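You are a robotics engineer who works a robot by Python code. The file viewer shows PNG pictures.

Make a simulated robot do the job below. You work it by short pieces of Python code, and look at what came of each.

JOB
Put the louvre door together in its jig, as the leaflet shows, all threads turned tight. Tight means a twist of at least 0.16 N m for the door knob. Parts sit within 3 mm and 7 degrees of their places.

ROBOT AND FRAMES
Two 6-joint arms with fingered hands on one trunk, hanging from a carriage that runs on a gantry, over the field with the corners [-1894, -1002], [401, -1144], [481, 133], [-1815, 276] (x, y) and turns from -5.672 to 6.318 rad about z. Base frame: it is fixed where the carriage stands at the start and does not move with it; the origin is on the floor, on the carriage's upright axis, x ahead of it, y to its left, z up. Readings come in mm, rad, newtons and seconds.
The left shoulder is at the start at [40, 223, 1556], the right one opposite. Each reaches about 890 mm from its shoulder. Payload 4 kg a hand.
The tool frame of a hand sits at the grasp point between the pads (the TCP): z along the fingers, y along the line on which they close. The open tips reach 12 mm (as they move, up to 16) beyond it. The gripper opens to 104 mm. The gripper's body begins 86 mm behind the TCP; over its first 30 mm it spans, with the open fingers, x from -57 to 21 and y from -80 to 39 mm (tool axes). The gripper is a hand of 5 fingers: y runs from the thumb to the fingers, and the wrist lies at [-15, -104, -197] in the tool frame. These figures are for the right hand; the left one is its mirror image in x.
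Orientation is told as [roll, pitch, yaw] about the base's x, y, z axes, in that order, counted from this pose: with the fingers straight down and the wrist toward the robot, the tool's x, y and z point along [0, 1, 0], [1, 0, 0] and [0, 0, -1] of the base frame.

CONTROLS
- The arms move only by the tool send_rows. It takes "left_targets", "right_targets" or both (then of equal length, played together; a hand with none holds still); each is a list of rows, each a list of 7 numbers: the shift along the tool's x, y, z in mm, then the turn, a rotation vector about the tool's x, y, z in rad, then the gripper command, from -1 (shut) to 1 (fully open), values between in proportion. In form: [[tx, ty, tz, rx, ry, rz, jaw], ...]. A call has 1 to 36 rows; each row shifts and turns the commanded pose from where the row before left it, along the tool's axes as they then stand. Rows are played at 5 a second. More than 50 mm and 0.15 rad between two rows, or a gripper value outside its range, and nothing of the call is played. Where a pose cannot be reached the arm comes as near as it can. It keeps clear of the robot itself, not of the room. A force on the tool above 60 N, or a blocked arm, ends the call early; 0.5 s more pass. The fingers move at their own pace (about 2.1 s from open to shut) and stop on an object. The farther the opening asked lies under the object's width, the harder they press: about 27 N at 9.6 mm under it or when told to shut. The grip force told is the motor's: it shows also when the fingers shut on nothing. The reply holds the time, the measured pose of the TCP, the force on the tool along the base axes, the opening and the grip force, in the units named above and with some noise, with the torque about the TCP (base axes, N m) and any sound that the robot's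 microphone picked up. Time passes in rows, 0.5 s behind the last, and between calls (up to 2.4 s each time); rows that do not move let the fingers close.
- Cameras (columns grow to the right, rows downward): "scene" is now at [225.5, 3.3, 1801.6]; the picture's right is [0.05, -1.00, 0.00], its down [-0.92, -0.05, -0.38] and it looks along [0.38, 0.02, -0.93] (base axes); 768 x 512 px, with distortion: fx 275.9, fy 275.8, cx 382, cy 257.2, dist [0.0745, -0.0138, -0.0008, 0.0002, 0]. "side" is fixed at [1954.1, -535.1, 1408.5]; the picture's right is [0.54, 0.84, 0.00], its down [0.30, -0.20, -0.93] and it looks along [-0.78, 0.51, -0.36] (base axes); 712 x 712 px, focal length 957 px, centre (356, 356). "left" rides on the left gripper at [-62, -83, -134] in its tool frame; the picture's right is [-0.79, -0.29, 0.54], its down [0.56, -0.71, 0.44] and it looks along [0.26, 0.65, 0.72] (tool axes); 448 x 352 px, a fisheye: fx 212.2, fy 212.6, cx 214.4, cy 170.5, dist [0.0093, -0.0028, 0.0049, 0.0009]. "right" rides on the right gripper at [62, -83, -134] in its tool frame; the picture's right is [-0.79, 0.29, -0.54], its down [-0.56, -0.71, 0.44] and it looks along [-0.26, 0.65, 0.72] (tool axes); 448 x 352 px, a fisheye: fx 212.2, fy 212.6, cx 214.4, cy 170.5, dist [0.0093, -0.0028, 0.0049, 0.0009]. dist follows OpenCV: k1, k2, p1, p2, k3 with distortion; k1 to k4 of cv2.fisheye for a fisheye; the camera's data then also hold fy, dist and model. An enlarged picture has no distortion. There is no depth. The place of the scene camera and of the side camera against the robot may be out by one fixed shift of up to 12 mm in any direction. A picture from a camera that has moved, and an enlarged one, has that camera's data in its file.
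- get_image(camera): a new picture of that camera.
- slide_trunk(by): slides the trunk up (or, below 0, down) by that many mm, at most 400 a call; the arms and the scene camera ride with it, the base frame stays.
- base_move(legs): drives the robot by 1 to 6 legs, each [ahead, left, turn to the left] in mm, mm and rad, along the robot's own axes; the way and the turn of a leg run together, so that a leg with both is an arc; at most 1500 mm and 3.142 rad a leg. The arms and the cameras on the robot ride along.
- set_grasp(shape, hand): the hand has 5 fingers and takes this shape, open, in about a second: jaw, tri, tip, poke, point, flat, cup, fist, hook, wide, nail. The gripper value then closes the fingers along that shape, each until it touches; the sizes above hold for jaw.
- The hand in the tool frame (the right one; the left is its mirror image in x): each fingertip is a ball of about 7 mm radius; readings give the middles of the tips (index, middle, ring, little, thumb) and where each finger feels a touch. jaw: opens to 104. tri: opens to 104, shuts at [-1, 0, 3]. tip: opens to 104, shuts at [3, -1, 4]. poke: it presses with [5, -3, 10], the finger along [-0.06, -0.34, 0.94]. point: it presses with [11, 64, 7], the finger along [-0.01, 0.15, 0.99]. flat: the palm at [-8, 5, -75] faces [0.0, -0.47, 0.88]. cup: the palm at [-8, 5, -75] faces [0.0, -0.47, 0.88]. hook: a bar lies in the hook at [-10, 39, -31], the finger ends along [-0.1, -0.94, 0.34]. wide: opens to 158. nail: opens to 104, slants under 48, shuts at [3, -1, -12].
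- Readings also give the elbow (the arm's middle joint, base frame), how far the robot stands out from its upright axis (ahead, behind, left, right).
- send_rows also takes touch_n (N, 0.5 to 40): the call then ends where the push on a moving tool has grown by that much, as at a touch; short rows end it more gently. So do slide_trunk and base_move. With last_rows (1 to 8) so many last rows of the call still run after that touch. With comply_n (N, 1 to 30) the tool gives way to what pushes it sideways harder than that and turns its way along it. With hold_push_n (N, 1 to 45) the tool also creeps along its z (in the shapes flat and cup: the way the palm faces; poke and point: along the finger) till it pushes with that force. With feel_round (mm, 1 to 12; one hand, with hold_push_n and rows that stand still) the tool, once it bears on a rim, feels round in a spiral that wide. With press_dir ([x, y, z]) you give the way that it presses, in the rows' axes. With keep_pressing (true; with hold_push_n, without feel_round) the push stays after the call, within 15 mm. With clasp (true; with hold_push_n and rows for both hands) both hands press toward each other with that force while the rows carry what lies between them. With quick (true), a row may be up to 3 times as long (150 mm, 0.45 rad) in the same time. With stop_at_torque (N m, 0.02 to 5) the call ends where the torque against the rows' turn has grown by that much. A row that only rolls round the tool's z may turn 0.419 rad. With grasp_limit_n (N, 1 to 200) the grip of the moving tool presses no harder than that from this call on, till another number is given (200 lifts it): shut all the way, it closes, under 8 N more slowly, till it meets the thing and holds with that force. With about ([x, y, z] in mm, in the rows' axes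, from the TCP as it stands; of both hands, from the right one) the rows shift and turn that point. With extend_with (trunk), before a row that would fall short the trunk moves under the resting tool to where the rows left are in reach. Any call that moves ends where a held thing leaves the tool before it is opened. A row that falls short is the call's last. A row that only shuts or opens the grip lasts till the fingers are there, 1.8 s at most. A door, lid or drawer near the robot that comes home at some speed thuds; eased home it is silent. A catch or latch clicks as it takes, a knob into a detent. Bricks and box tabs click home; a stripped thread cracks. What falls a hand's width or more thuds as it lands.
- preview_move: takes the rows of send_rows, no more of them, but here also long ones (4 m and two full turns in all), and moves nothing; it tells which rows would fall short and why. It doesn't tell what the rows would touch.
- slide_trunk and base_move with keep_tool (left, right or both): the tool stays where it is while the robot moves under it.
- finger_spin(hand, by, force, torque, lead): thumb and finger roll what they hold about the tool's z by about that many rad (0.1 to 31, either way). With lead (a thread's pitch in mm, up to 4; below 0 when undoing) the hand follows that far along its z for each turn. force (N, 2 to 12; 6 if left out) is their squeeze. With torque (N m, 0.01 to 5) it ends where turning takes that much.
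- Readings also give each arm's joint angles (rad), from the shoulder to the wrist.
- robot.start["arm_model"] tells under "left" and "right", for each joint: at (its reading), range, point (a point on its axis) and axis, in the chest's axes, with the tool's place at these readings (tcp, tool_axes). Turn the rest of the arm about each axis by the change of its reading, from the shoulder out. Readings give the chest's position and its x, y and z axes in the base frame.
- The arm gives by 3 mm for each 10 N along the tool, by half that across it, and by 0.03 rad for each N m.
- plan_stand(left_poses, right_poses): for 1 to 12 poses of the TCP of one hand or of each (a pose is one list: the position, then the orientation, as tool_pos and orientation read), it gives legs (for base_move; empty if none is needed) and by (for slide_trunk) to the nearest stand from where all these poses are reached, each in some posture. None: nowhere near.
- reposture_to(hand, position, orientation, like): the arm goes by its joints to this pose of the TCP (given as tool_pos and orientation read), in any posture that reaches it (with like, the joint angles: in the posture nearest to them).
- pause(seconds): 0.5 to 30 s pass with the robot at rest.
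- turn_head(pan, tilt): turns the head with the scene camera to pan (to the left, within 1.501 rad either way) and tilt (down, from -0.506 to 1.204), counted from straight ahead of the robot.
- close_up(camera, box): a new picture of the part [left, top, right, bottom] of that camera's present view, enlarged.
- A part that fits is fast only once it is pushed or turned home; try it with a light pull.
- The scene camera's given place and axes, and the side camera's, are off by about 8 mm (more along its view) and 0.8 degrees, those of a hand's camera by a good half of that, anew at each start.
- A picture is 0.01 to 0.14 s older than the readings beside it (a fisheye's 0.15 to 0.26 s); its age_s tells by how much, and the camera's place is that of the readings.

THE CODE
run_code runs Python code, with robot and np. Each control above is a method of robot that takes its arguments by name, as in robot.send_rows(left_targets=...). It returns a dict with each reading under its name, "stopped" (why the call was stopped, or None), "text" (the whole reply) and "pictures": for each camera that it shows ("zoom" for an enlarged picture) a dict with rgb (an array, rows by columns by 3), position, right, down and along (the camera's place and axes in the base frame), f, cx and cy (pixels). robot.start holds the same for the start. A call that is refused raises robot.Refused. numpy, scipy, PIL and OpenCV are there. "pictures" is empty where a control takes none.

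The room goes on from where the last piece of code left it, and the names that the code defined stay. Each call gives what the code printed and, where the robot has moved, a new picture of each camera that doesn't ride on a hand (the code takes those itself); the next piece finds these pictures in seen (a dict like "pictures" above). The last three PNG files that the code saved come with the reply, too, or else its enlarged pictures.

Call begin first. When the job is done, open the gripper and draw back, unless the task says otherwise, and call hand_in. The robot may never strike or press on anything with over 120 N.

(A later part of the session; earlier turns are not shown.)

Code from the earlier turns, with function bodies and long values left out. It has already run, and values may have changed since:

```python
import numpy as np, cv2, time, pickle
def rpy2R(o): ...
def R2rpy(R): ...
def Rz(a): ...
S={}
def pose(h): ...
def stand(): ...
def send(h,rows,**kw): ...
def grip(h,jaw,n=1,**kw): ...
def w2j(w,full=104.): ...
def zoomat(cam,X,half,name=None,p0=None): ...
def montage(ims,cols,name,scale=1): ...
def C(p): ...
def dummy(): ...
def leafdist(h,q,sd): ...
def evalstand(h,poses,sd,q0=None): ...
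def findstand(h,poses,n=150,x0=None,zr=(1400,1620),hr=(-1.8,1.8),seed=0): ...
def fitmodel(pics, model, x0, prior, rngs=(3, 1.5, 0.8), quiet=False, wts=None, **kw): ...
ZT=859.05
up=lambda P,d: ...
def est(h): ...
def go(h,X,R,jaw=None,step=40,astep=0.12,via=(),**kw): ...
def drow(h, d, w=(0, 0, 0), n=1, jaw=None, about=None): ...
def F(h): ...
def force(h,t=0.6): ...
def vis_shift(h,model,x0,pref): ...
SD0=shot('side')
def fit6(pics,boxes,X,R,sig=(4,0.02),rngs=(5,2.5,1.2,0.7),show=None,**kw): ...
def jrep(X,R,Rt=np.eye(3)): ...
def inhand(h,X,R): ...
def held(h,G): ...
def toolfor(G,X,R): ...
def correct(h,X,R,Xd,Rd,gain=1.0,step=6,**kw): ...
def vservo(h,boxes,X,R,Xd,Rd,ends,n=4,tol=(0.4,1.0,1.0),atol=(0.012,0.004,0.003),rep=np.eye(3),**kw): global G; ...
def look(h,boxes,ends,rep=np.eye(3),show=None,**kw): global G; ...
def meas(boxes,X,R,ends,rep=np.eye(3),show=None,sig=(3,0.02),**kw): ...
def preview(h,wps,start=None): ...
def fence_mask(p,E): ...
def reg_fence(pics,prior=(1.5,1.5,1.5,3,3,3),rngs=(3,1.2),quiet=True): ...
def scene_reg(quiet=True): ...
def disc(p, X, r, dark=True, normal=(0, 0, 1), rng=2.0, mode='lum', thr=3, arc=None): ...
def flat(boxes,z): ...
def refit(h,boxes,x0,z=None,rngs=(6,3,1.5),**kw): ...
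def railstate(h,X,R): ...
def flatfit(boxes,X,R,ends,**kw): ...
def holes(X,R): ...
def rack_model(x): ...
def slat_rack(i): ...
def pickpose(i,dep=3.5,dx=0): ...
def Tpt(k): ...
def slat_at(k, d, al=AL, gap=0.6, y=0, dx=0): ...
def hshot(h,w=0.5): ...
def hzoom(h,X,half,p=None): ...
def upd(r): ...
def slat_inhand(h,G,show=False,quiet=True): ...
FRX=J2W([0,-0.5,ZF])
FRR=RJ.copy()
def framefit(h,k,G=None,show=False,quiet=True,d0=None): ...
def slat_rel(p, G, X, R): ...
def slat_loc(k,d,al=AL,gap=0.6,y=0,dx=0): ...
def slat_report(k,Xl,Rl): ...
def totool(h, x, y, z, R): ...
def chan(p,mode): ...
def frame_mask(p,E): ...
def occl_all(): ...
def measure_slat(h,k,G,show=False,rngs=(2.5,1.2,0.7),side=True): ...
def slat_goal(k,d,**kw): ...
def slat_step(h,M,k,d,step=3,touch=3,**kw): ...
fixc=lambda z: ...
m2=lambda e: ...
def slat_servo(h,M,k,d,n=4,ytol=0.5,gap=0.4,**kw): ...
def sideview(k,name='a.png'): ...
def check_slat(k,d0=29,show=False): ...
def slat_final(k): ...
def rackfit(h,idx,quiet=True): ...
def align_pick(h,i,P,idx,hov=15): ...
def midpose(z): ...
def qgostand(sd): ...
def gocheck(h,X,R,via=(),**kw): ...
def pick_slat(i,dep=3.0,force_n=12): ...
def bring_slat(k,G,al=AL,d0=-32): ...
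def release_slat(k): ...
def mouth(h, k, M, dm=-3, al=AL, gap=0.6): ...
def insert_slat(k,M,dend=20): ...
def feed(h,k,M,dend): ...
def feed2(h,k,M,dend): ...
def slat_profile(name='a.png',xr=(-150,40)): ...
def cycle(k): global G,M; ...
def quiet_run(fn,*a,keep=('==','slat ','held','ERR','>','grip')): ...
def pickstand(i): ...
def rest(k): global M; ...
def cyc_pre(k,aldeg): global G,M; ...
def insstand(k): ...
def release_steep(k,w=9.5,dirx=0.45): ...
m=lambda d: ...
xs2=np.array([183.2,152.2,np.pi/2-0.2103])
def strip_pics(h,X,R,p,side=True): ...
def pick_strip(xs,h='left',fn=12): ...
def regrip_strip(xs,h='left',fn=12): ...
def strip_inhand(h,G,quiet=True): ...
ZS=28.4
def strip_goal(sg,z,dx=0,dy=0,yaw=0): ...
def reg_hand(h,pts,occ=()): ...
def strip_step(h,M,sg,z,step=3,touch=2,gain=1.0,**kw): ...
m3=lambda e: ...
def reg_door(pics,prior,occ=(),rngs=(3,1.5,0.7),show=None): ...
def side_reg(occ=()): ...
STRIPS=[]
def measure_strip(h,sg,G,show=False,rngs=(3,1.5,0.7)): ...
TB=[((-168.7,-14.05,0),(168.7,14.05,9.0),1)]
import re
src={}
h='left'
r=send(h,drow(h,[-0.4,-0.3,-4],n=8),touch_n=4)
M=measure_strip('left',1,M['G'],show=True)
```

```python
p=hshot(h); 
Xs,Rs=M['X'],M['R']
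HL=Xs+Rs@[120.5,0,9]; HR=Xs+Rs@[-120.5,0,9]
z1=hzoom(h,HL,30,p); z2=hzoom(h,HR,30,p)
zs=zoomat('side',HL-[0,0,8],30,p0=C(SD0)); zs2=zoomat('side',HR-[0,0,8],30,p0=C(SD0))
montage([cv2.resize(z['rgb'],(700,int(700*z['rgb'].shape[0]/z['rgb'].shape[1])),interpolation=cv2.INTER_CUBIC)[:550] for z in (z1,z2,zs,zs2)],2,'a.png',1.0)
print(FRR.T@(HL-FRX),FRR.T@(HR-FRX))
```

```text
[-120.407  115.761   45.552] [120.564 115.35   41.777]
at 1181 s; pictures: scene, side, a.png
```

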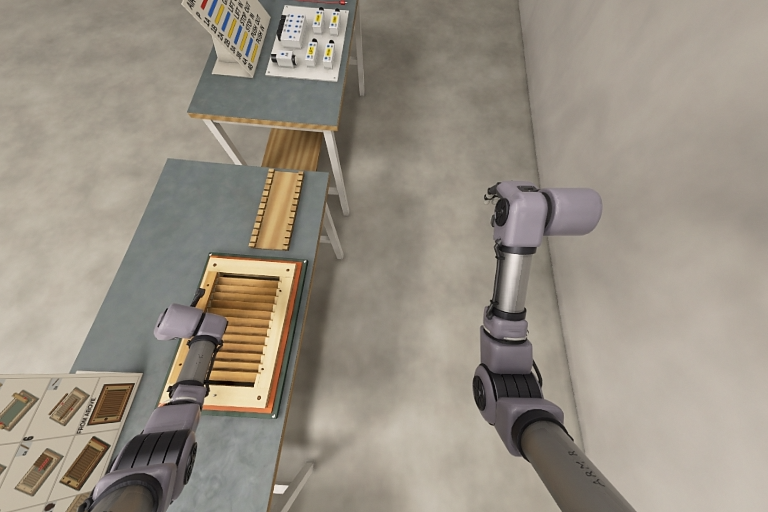

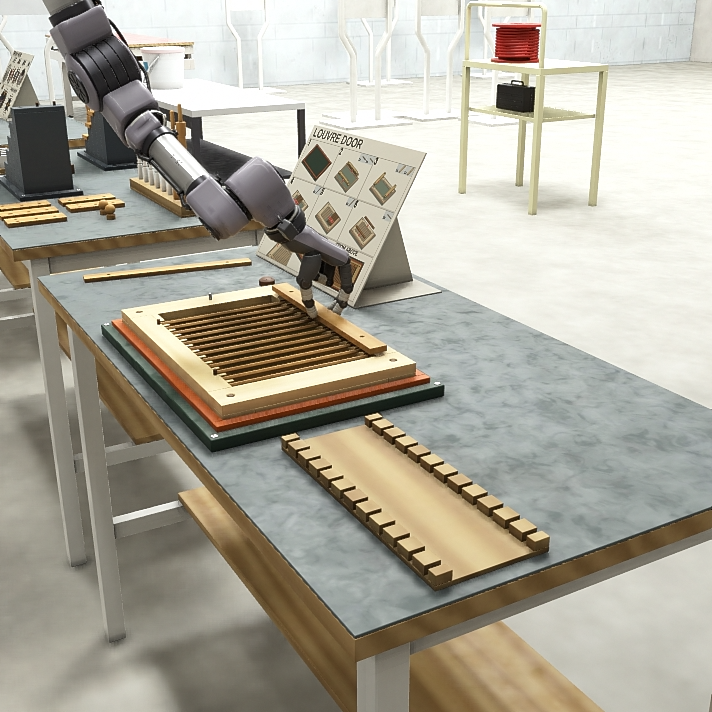

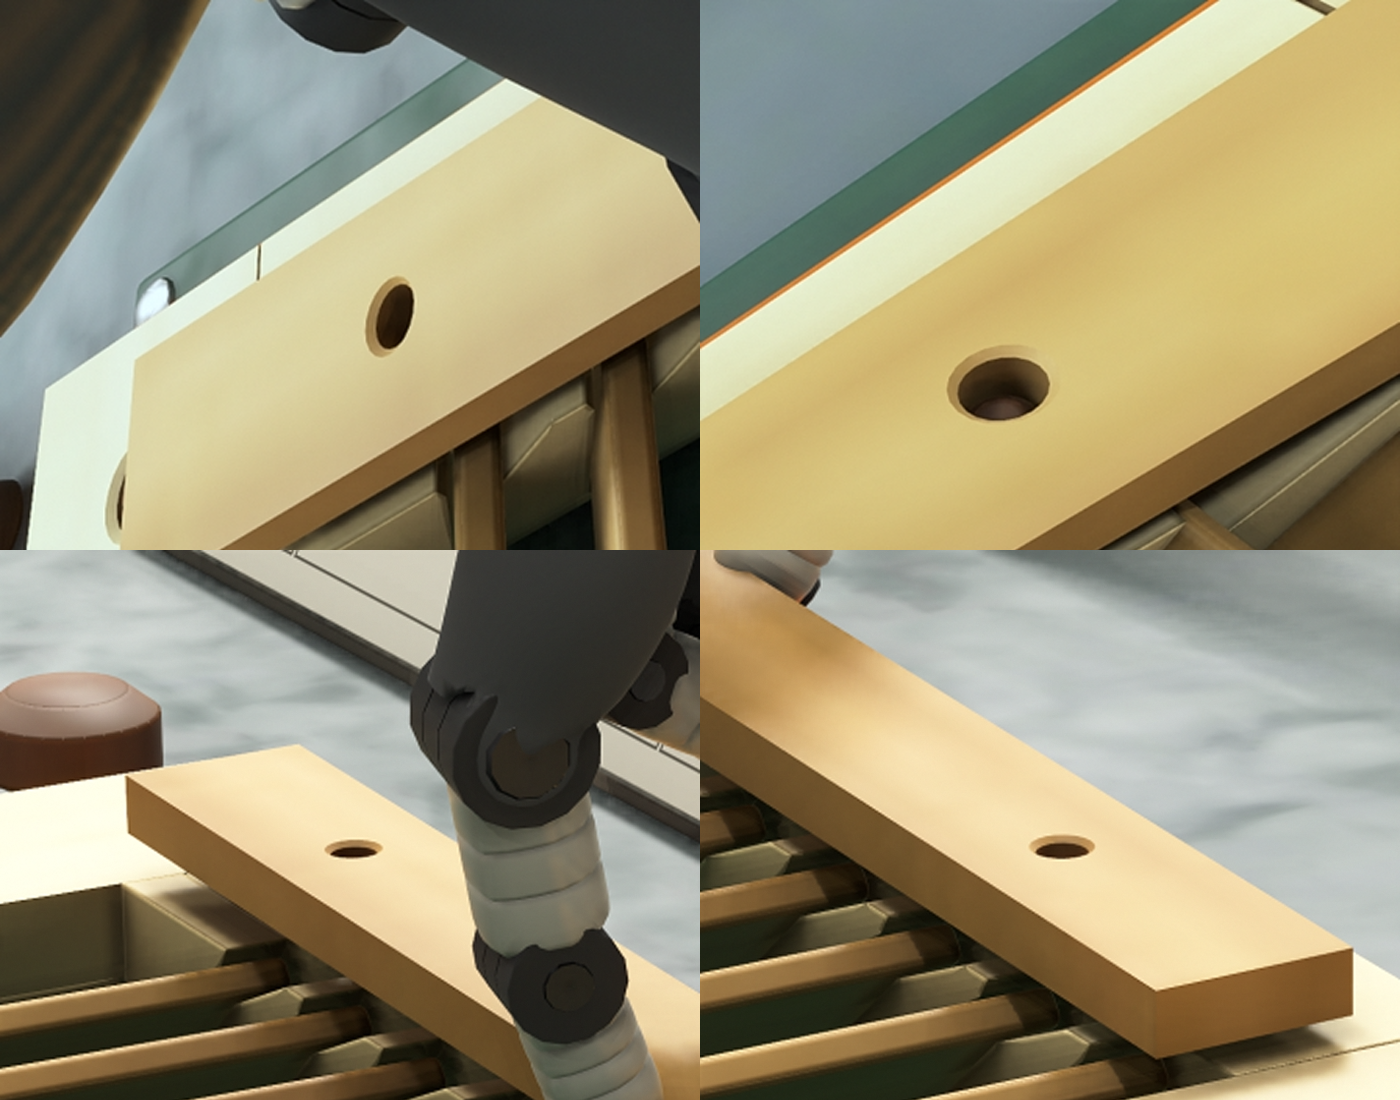

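```python
def piv(dyL,dzL,dzR=0,n=6,touch=3,sg=1):
    # move the -x hole by dyL,dzL (frame axes) while the +x hole moves by dzR
    Pv=FRX+FRR@[120.6,sg*115.7,ZS+4]
    w=FRR@np.array([0,(dzL-dzR)/241.,-dyL/241.])
    r=send(h,drow(h,[0,0,dzR],w,n=n,about=Pv),touch_n=touch); f,t=force(h); print((r['stopped'] or '')[:30],f,t)
piv(0.8,-2.0)
M=measure_strip('left',1,M['G'],show=False); dummy()
```

```text
[-0.71 -1.12 -0.82] [0.   0.01 0.01]
  [n 351 669 cam [-0.7 -0.6 -0.2] slip [-1.   0.2  0. ] [-2. 12.  0.] F [-0.3 -1.6 -0.9]] holes L [0.6 0.3 5.2] R [ 0.6 -0.2  4.3] (hand cam [-1.3 -0.3]) roll -0.8
at 1183 s; pictures: scene, side, a.png
```

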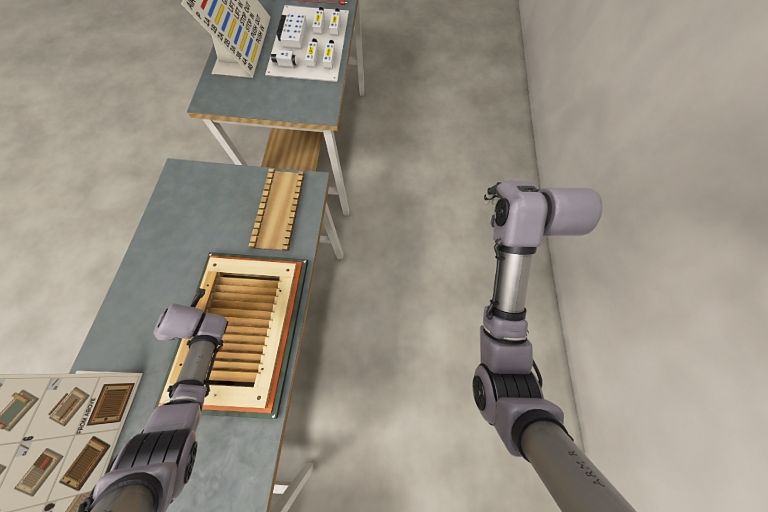

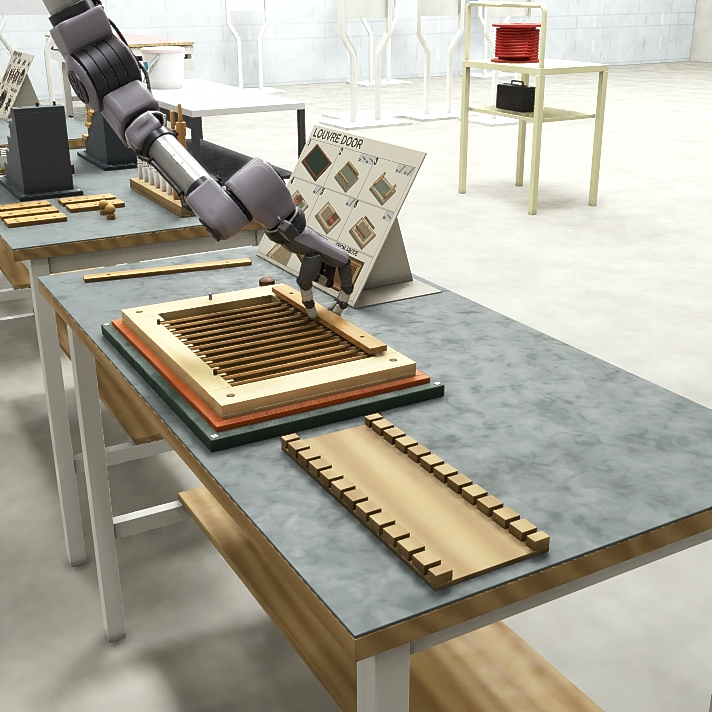

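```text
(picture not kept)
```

```python
r=send(h,drow(h,[0,-0.4,-6],n=10),touch_n=4); print(r['stopped'],force(h),S.get(h+'_touch'))
M=measure_strip('left',1,M['G'],show=True)
```

```text
stopped in row 7 (left hand): the force on the tool changed by as much as was asked; the commanded pose now lies on the row's line, as far along as the tool got (array([-0.83,  0.06,  4.72]), array([-0.1 ,  0.  ,  0.06])) [[-6.7, 8.5, 5.0], [9.8, 8.4, 3.8], None, None, [2.5, -18.6, 10.1]]
  [n 351 426 cam [0.  0.1 1.2] slip [-2.7  5.   3.5] [170.   2.  -0.] F [-0.9 -0.4  4.4]] holes L [ 3.6 -3.3  7.8] R [ 3.6 -3.6  7.8] (hand cam [ 4.1 -1.3]) roll 9.0
at 1186 s; pictures: scene, side, a.png
```

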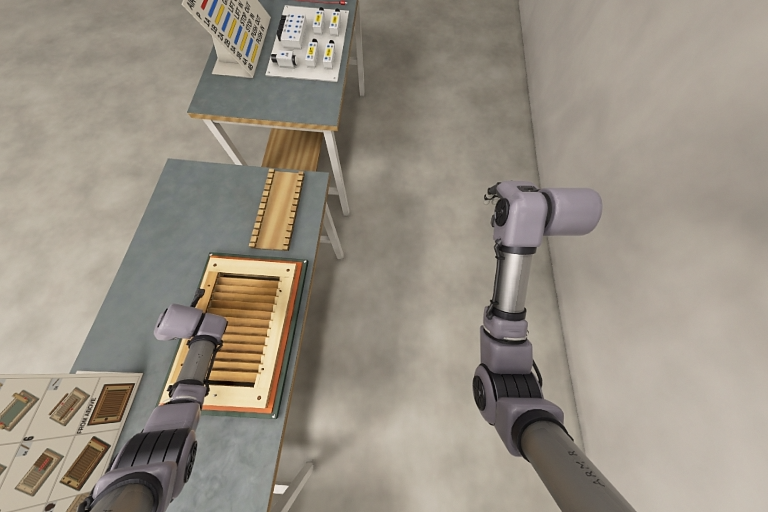

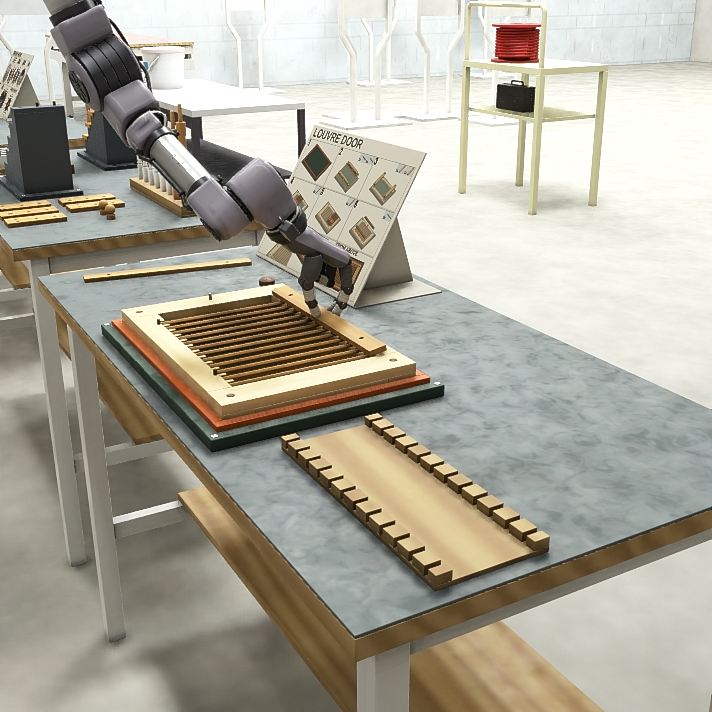

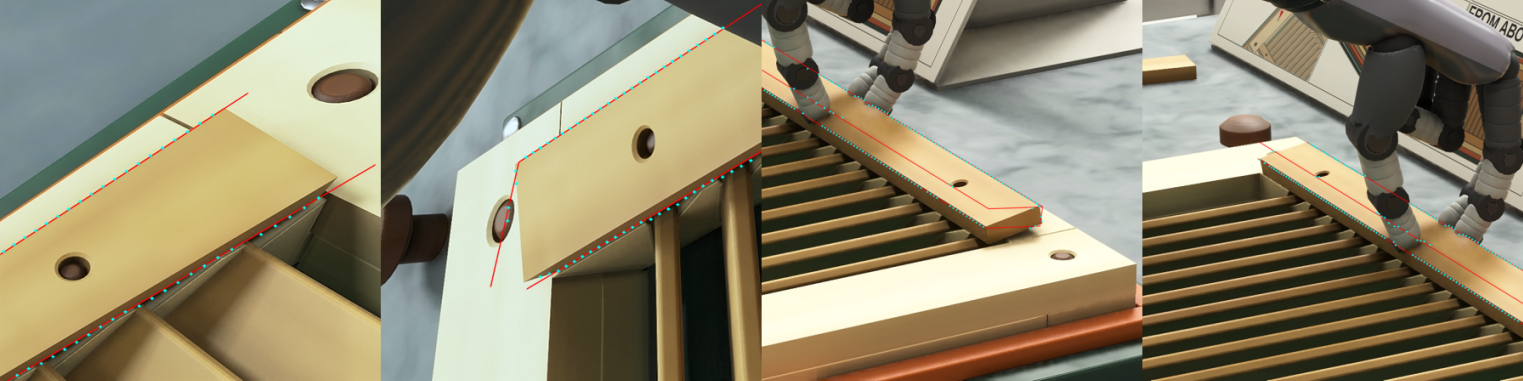

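```python
grip(h,w2j(40),n=4); print(force(h),S[h+'_width'],S.get(h+'_touch'))
p=hshot(h); 
Xs,Rs=strip_goal(1,0)
HL=Xs+Rs@[120.5,0,9]; HR=Xs+Rs@[-120.5,0,9]
def look4():
    p=hshot(h)
    z1=hzoom(h,HL,36,p); z2=hzoom(h,HR+[15,0,0],36,p)
    zs=zoomat('side',HL-[0,0,8],40,p0=C(SD0)); zs2=zoomat('side',HR-[0,0,8],40,p0=C(SD0))
    montage([cv2.resize(z['rgb'],(700,int(700*z['rgb'].shape[0]/z['rgb'].shape[1])),interpolation=cv2.INTER_CUBIC)[:550] for z in (z1,z2,zs,zs2)],2,'a.png',0.9)
look4()
```

```text
(array([ 0.1 ,  0.21, -0.47]), array([-0.01,  0.04, -0.04])) 39.3 None
at 1190 s; pictures: scene, side, a.png
```

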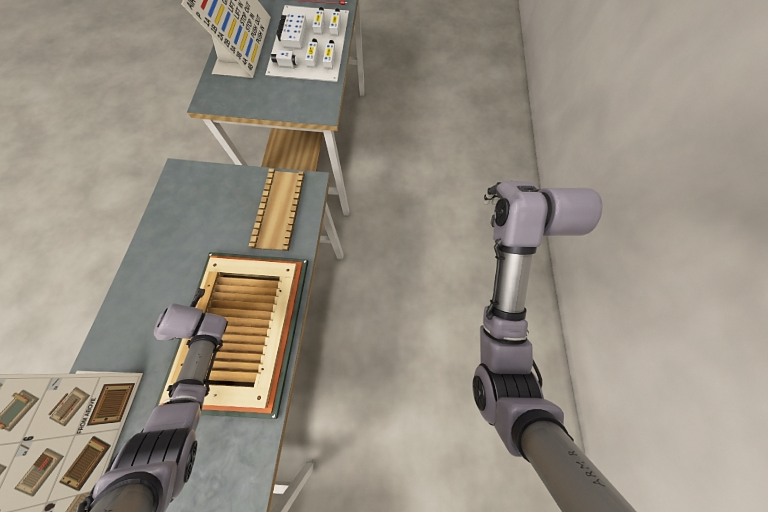

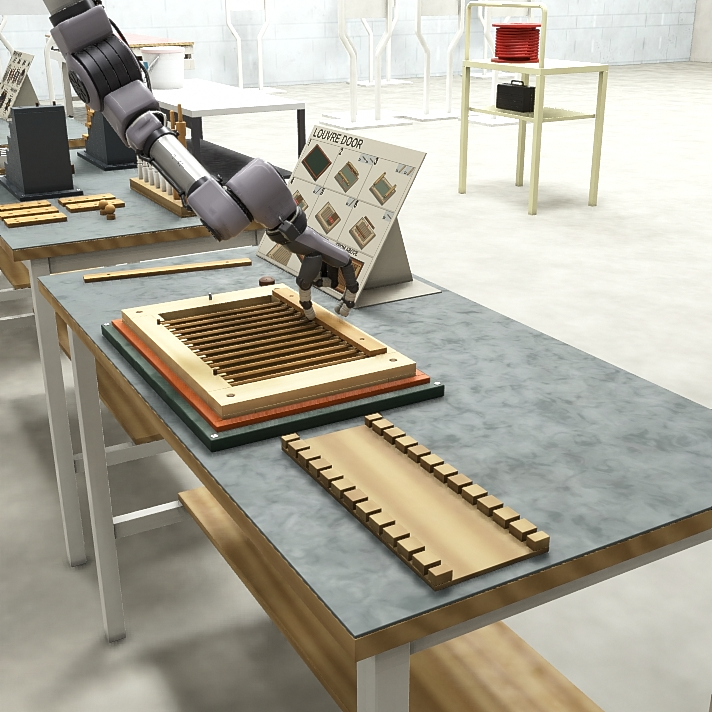

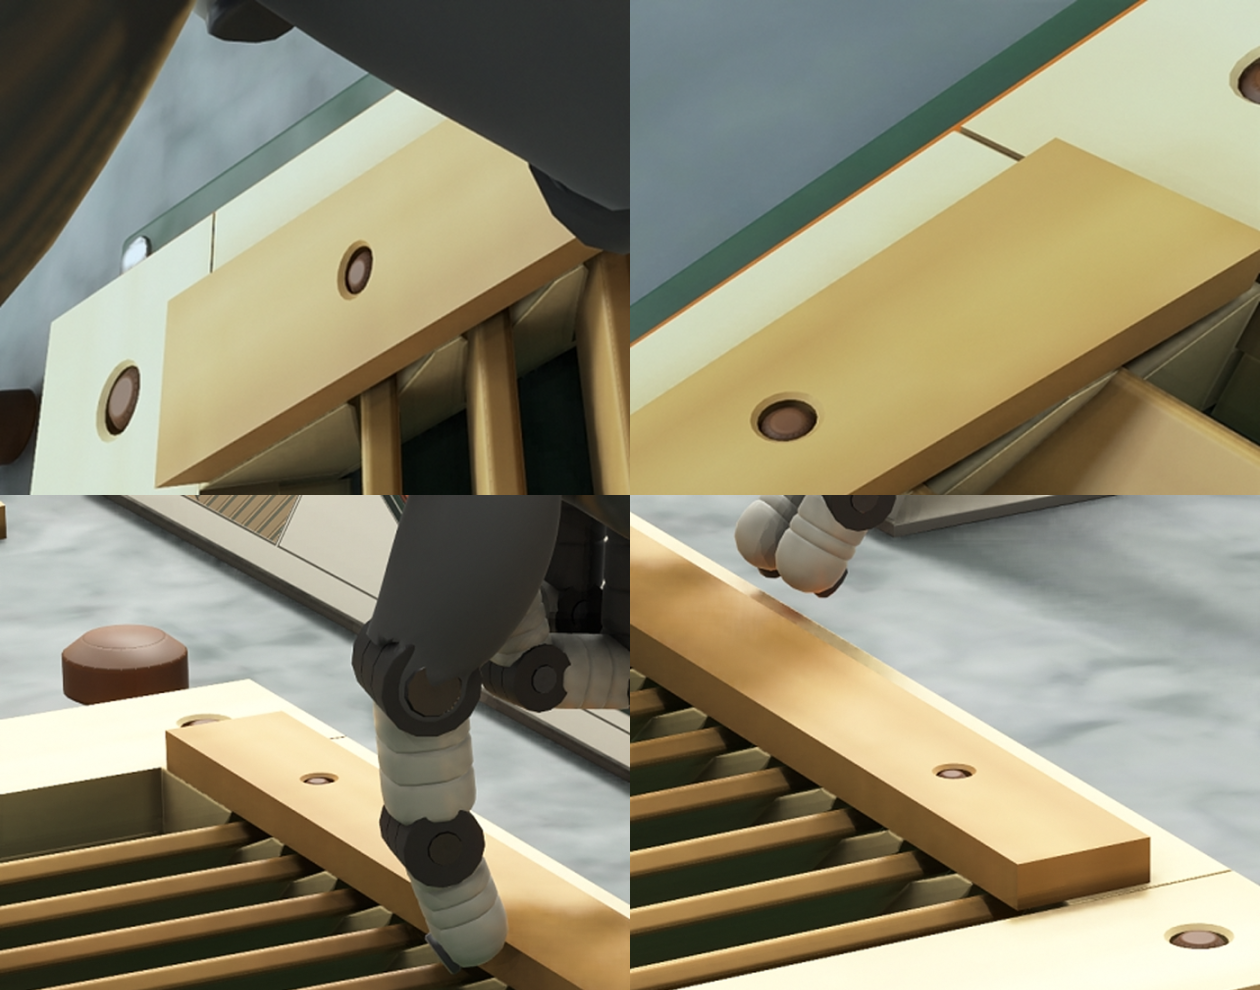

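```python
r=send(h,drow(h,[0,0,45],n=6),touch_n=3); print(r['stopped'])
def check_strip(sg):
    p=hshot(h); Xg,Rg=strip_goal(sg,0)
    return measure_strip(h,sg,(p['T'][1].T@(Xg-p['T'][0]),p['T'][1].T@Rg),show=True)
M1=check_strip(1)
```

```text
None
  [n 445 769 cam [-0.6  0.5  0.5] slip [ 1.3 -0.8  0.5] [ 2. -2. -2.] F [-0.1  0.3 -0. ]] holes L [-0.8  0.3  0.2] R [-0.8  0.1  0.1] (hand cam [-1.3  0. ]) roll -0.0
at 1194 s; pictures: scene, side, a.png
```

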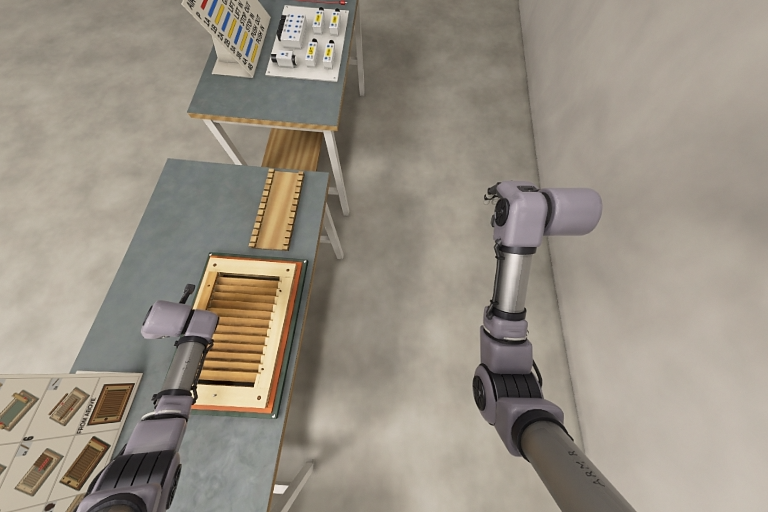

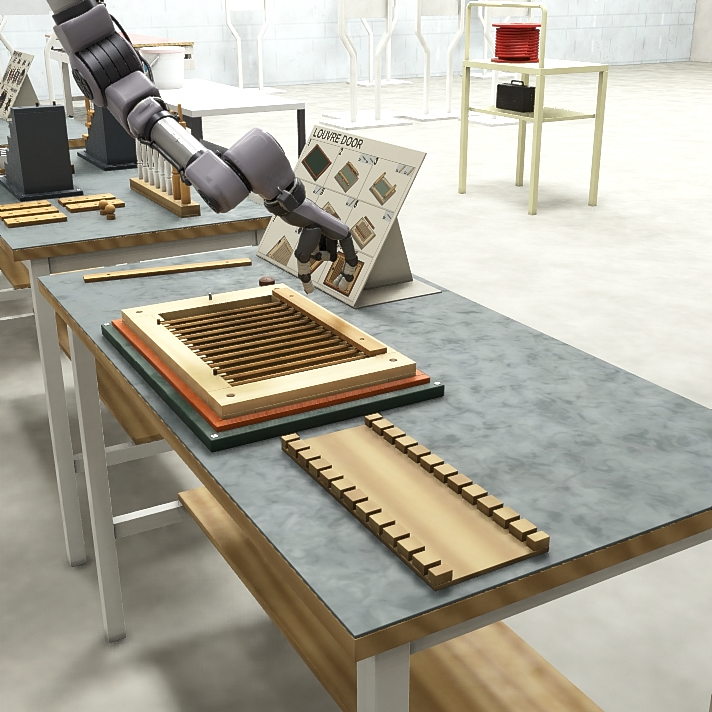

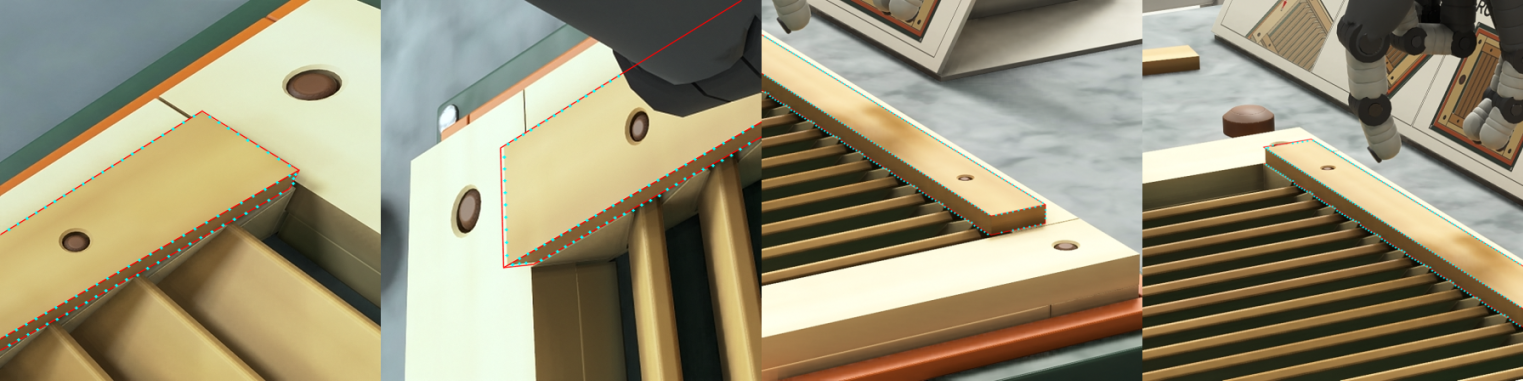

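```python
STRIPS.append((M1['X'],M1['R'],[TB[0][:2]]))
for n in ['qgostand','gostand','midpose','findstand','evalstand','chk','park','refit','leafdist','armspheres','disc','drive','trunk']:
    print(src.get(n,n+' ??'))
print(xs2,TB,M['G'],stand(),pose('left'))
```

```text
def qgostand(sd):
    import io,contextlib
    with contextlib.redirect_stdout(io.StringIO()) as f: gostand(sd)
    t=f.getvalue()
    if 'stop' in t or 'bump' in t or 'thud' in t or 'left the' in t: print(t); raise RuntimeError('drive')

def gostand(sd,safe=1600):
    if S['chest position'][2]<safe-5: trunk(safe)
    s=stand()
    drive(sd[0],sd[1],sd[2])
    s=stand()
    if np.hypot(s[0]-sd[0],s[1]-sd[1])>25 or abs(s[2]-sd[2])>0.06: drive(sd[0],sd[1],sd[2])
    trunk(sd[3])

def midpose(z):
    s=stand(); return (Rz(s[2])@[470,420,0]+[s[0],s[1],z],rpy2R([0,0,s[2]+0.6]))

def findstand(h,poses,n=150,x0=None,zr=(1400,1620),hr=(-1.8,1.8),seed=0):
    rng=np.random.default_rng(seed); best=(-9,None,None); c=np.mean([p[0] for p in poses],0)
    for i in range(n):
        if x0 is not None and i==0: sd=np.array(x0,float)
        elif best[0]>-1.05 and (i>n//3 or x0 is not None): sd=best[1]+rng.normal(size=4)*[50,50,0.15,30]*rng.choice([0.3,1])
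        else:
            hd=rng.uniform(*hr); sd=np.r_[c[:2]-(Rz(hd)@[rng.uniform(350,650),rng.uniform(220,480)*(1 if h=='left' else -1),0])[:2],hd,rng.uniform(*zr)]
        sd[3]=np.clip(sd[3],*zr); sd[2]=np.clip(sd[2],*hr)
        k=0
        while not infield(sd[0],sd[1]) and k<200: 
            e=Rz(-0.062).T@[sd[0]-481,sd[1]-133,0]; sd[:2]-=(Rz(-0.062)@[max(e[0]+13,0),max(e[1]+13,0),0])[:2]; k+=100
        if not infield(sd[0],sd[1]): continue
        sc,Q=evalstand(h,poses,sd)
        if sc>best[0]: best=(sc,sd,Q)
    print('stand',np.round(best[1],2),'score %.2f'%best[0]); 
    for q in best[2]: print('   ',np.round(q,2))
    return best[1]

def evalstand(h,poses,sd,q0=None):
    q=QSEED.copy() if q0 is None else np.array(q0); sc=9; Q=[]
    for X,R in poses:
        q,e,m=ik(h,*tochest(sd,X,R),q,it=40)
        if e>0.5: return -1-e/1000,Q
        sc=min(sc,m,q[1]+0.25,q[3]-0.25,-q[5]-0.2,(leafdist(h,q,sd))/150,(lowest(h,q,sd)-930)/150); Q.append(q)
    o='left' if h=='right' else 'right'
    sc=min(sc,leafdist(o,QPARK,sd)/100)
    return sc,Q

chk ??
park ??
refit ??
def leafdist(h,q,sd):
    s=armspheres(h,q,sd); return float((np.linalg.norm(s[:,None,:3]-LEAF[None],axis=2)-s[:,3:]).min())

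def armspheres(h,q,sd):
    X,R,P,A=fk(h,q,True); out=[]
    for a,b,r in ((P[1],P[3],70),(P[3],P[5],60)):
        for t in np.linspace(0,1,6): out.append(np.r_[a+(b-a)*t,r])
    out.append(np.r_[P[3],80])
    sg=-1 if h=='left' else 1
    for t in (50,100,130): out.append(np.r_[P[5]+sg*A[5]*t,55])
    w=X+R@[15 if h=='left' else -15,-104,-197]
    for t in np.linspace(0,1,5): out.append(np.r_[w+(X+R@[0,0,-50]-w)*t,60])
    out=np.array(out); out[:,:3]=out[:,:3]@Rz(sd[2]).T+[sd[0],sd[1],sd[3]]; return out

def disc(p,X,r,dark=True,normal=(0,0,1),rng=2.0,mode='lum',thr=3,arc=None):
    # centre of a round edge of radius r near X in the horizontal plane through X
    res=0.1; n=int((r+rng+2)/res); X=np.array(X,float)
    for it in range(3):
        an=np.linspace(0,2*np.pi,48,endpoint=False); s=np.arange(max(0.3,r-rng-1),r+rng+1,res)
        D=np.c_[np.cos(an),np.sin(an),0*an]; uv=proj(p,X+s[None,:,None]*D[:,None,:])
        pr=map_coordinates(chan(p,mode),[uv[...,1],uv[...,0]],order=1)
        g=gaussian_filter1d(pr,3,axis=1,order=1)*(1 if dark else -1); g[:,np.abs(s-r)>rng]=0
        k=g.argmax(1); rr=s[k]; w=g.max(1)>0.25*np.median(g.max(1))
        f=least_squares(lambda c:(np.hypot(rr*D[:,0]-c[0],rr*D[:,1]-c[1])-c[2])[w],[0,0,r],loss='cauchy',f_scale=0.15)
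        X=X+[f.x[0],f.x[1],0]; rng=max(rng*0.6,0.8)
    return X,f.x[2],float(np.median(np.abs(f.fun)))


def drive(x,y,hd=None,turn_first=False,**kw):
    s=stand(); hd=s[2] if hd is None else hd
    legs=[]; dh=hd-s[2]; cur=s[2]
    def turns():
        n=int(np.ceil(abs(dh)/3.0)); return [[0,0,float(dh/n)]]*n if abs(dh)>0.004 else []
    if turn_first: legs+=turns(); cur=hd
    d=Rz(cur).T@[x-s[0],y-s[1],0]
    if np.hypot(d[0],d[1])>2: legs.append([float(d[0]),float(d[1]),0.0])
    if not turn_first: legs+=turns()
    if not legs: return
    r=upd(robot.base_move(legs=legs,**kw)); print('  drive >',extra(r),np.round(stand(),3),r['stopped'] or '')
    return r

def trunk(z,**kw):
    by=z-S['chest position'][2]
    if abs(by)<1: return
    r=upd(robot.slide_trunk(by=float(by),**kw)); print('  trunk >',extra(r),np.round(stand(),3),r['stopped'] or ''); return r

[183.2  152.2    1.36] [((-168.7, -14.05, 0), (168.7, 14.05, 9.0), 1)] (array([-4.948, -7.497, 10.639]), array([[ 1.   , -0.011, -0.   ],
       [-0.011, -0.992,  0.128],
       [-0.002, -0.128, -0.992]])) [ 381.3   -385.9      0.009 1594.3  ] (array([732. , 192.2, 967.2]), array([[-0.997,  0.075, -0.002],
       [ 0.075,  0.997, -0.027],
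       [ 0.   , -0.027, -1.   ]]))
at 1194 s; pictures: none, as the robot has not moved
```

```python
PS2=(np.array([xs2[0]+3,xs2[1],ZT+12.5]),rpy2R([0,0,xs2[2]-np.pi/2]))
sd=np.array([-320,-150,-0.1,1540.])
sc,Q=evalstand('left',[up(PS2,110),up(PS2,35),PS2],sd); print(sc,np.round(Q,2),[round(leafdist('left',q,sd)) for q in Q])
X,R=est(h)
gocheck(h,*midpose(1130),via=[(X+[0,-40,110],R)])
print(pose(h), S['left_joints'] if 'left_joints' in S else list(S))
```

```text
0.39937393224715684 [[-0.03  0.26  0.    1.62  0.33 -0.95 -0.12]
 [ 0.03  0.21  0.    1.33  0.36 -0.73 -0.24]
 [ 0.08  0.19  0.    1.16  0.4  -0.62 -0.31]] [156, 130, 120]
(array([ 847.4,   35.1, 1130.5]), array([[-0.574,  0.819,  0.002],
       [ 0.819,  0.574, -0.003],
       [-0.004,  0.   , -1.   ]])) ['stopped', 'text', 'time', 'left_tool_pos', 'left_orientation', 'left_wrist_force', 'left_ft_torque', 'left_width', 'left_grasp_force', 'left_shape', 'left_fingertips', 'left_joint angles', 'left_elbow', 'right_tool_pos', 'right_orientation', 'right_wrist_force', 'right_ft_torque', 'right_width', 'right_grasp_force', 'right_shape', 'right_fingertips', 'right_joint angles', 'right_elbow', 'trunk travel left (down, up)', 'robot x, y, heading', 'stands out', 'chest position', 'chest axes', 'head pan, tilt', 'right hand out of reach, approached as far as the arm can', "right joints allow a turn about the tool's z of", "left joints allow a turn about the tool's z of", 'stopped in row 5 (left hand)', 'stopped in row 7 (left hand)', 'stopped in row 14 (left hand)', 'stopped in row 10 (left hand)', 'stopped in row 8 (left hand)', 'stopped in row 11 (left hand)', 'stopped in row 9 (left hand)']
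at 1196 s; pictures: scene, side
```

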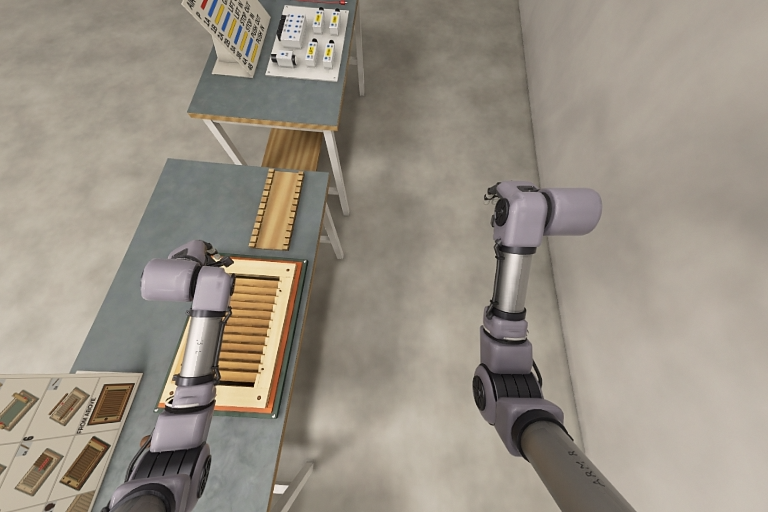

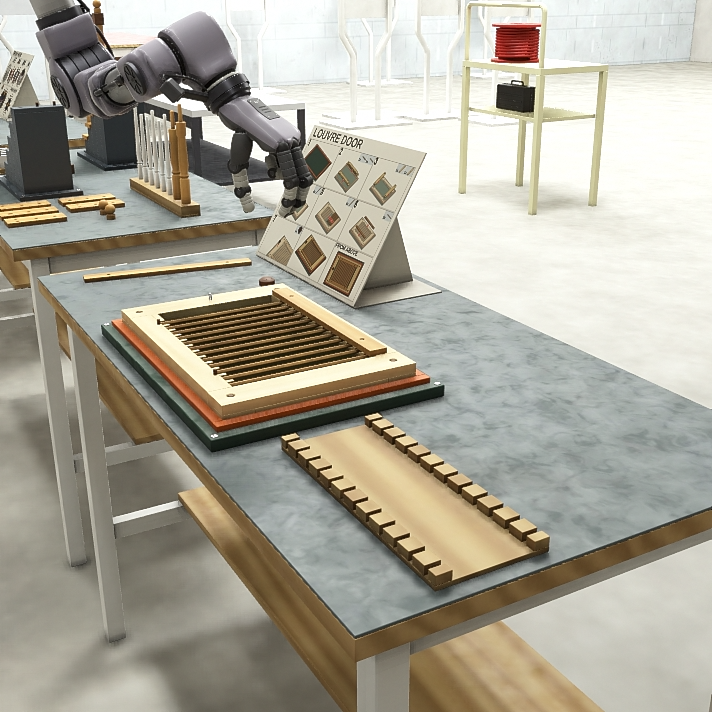

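```python
def drivecheck(sd,z=1600):
    s=stand(); out={}
    for hh in('left','right'):
        q=np.array(S[hh+'_joint angles']); ds=[]
        for t in np.linspace(0,1,15): ds.append(leafdist(hh,q,[s[0]+(sd[0]-s[0])*t,s[1]+(sd[1]-s[1])*t,s[2],max(z,s[3])]))
        for t in np.linspace(0,1,6): ds.append(leafdist(hh,q,[sd[0],sd[1],s[2]+(sd[2]-s[2])*t,max(z,s[3])]))
        ds.append(leafdist(hh,q,sd)); out[hh]=round(min(ds))
    return out
dc=drivecheck(sd); print(dc)
if min(dc.values())>50:
    qgostand(sd); print(stand(),pose(h))
```

```text
{'left': 180, 'right': 826}
[-323.9   -147.6     -0.113 1540.6  ] (array([ 191.1,  213. , 1077.8]), array([[-0.47 ,  0.883,  0.003],
       [ 0.883,  0.47 , -0.004],
       [-0.005,  0.001, -1.   ]]))
at 1203 s; pictures: scene, side
```

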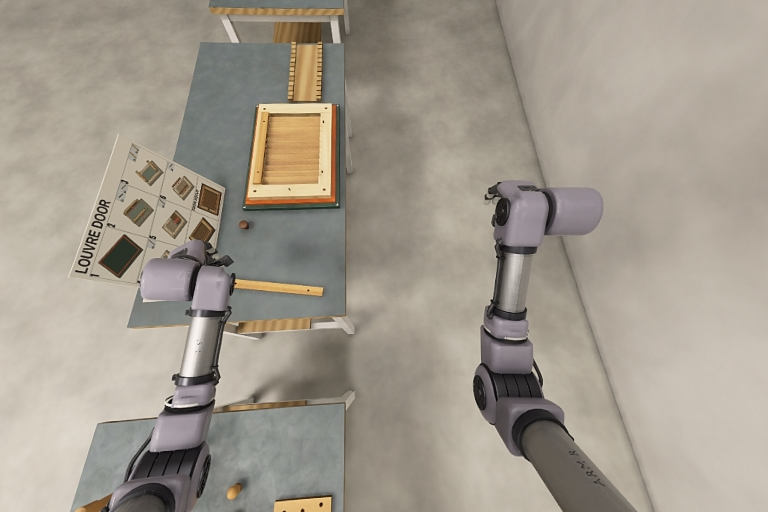

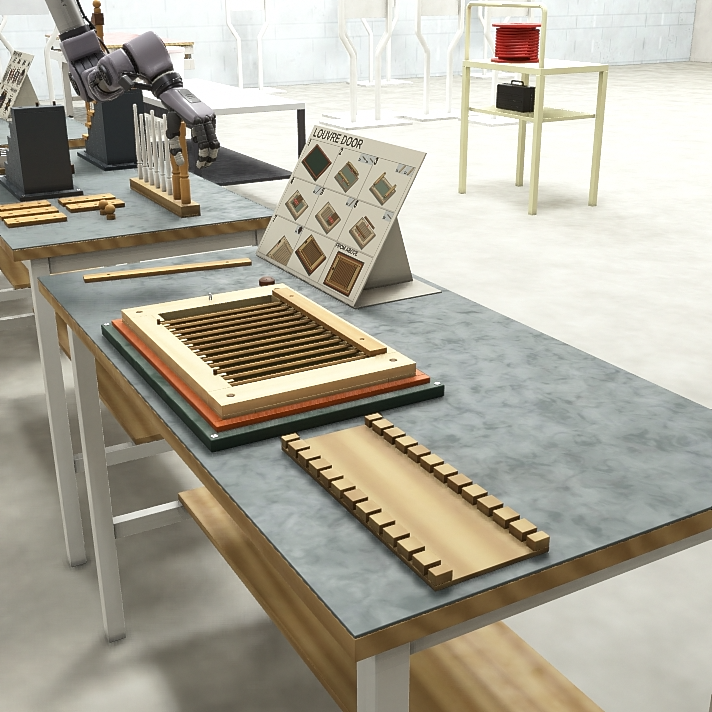

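```python
gocheck(h,*up(PS2,45),via=[up(PS2,130)])
grip(h,w2j(38),n=2)
xs2n,p,obs=refit(h,TB,[xs2[0]+2,xs2[1],xs2[2]],rngs=(8,4,2,1.2),mode='sat',thr=3,inner=True); print(xs2n,fitmodel.n)
```

```text
fit [185.6531, 151.8881, 1.3625] n/mad [(190, 0.14)] sd [0.049, 0.159, 0.0]
[185.653 151.888   1.363] 131
at 1206 s; pictures: scene, side
```

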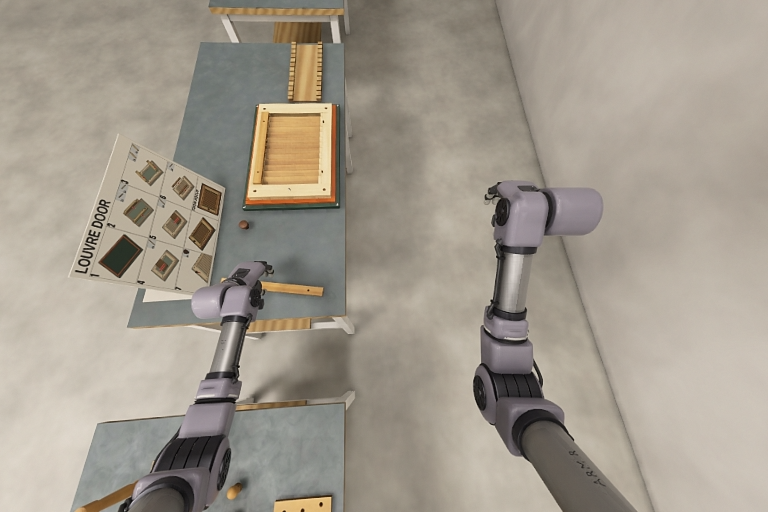

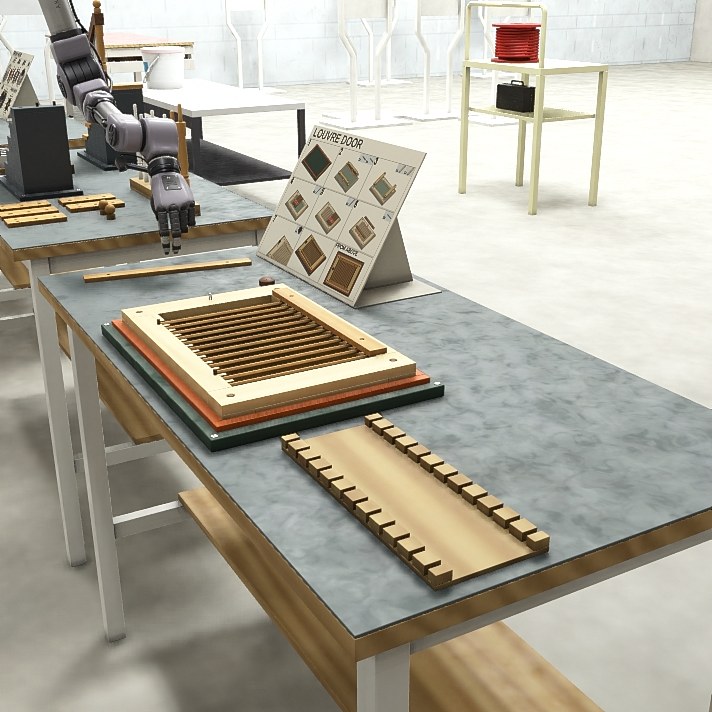

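```python
G=pick_strip(xs2n); print(G)
```

```text
fit [185.6262, 151.8401, 1.3626] n/mad [(189, 0.13)] sd [0.048, 0.151, 0.0]
stopped in row 10 (left hand): the force on the tool changed by as much as was asked; the commanded pose now lies on the row's line, as far along as the tool got (array([-0.03,  0.39,  0.4 ]), array([0.01, 0.03, 0.  ])) None [-1.14  -1.537  1.245]
(array([0.3 , 0.01, 0.05]), array([0.  , 0.04, 0.05])) 23.0 [[-6.8, 14.0, 3.3], [10.1, 13.4, 4.0], None, None, [0.3, -14.4, 3.7]]
(array([ 0.19, -0.13, -0.7 ]), array([-0.01,  0.01,  0.02])) 22.9 [[-6.3, 13.9, 3.7], [9.6, 13.2, 3.8], None, None, [-0.8, -13.6, 3.9]]
fit [-0.1518, 0.2623, 0.4805, -0.0089, -0.0108, 0.0161] n/mad [(41, 0.05), (47, 0.08), (53, 0.03), (182, 0.43), (119, 0.08), (114, 0.09)] sd [0.078, 0.031, 0.021, 0.002, 0.0, 0.0]
(array([ 0.885,  0.291, 13.262]), array([[ 1.   , -0.017, -0.01 ],
       [-0.017, -1.   , -0.005],
       [-0.01 ,  0.006, -1.   ]]))
at 1219 s; pictures: scene, side, a.png
```

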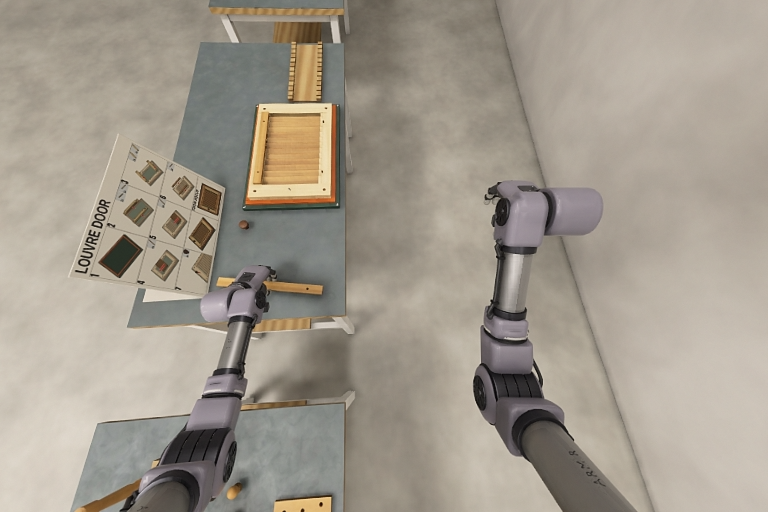

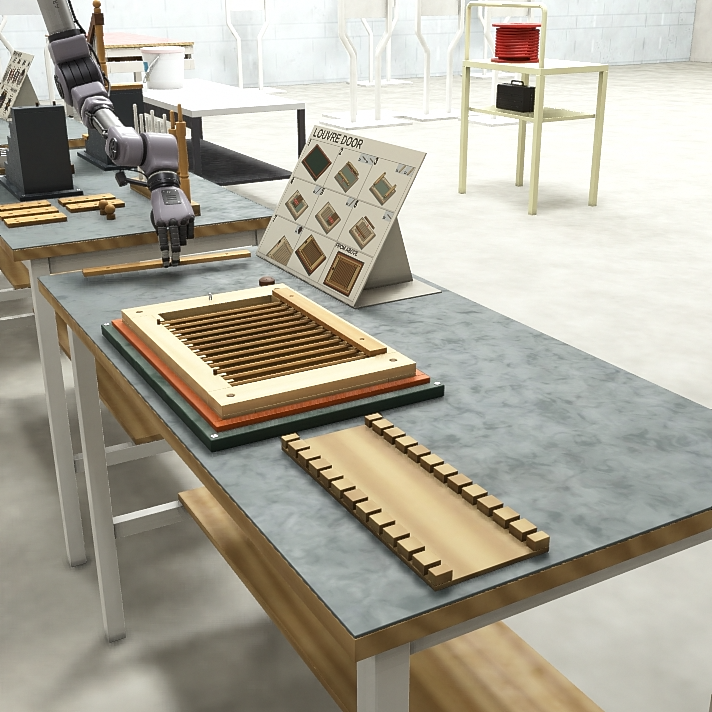

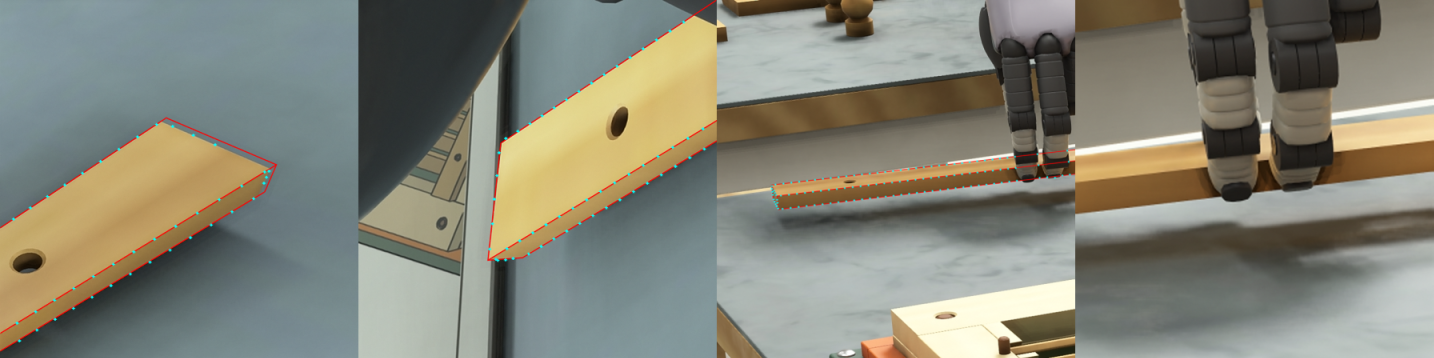

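```python
X,R=est(h)
r=go(h,X+[0,-70,110],R,via=[(X+[0,-10,25],R),(X+[0,-45,70],R)],step=12); print(r['stopped'],S[h+'_width'],S.get(h+'_touch'))
G=strip_inhand(h,G)
QS=toolfor(G,*strip_goal(-1,0)); print(QS[0],R2rpy(QS[1]))
sdS=findstand('left',[QS,up(QS,80)],x0=[300,-560,0.1,1590],hr=(0,0.35),zr=(1550,1600))
print(drivecheck(sdS))
s=stand(); X,R=est(h); Xn=Rz(sdS[2]-s[2])@(X-[s[0],s[1],0])+[sdS[0],sdS[1],sdS[3]-s[3]]; print('hand after drive',Xn)
```

```text
None 22.9 [[-6.3, 13.8, 4.3], [9.7, 14.5, 4.2], None, None, [1.3, -14.5, 4.0]]
  in-hand change [ 0.79 -0.57 -0.86] [ -6.1  -1.7 -15.3] 298
[721.921 -43.111 919.936] [-0.012  0.012  1.508]
stand [ 418.27 -667.63    0.   1550.  ] score 0.78
    [-0.16  0.53  0.    1.16 -0.13 -0.99  1.68]
    [-0.31  0.7   0.    1.52  0.03 -1.22  1.72]
{'left': 246, 'right': 856}
hand after drive [ 896.778 -383.324 1004.694]
at 1222 s; pictures: scene, side, 3274_zoom.png, 3275_zoom.png, 3276_zoom.png
```

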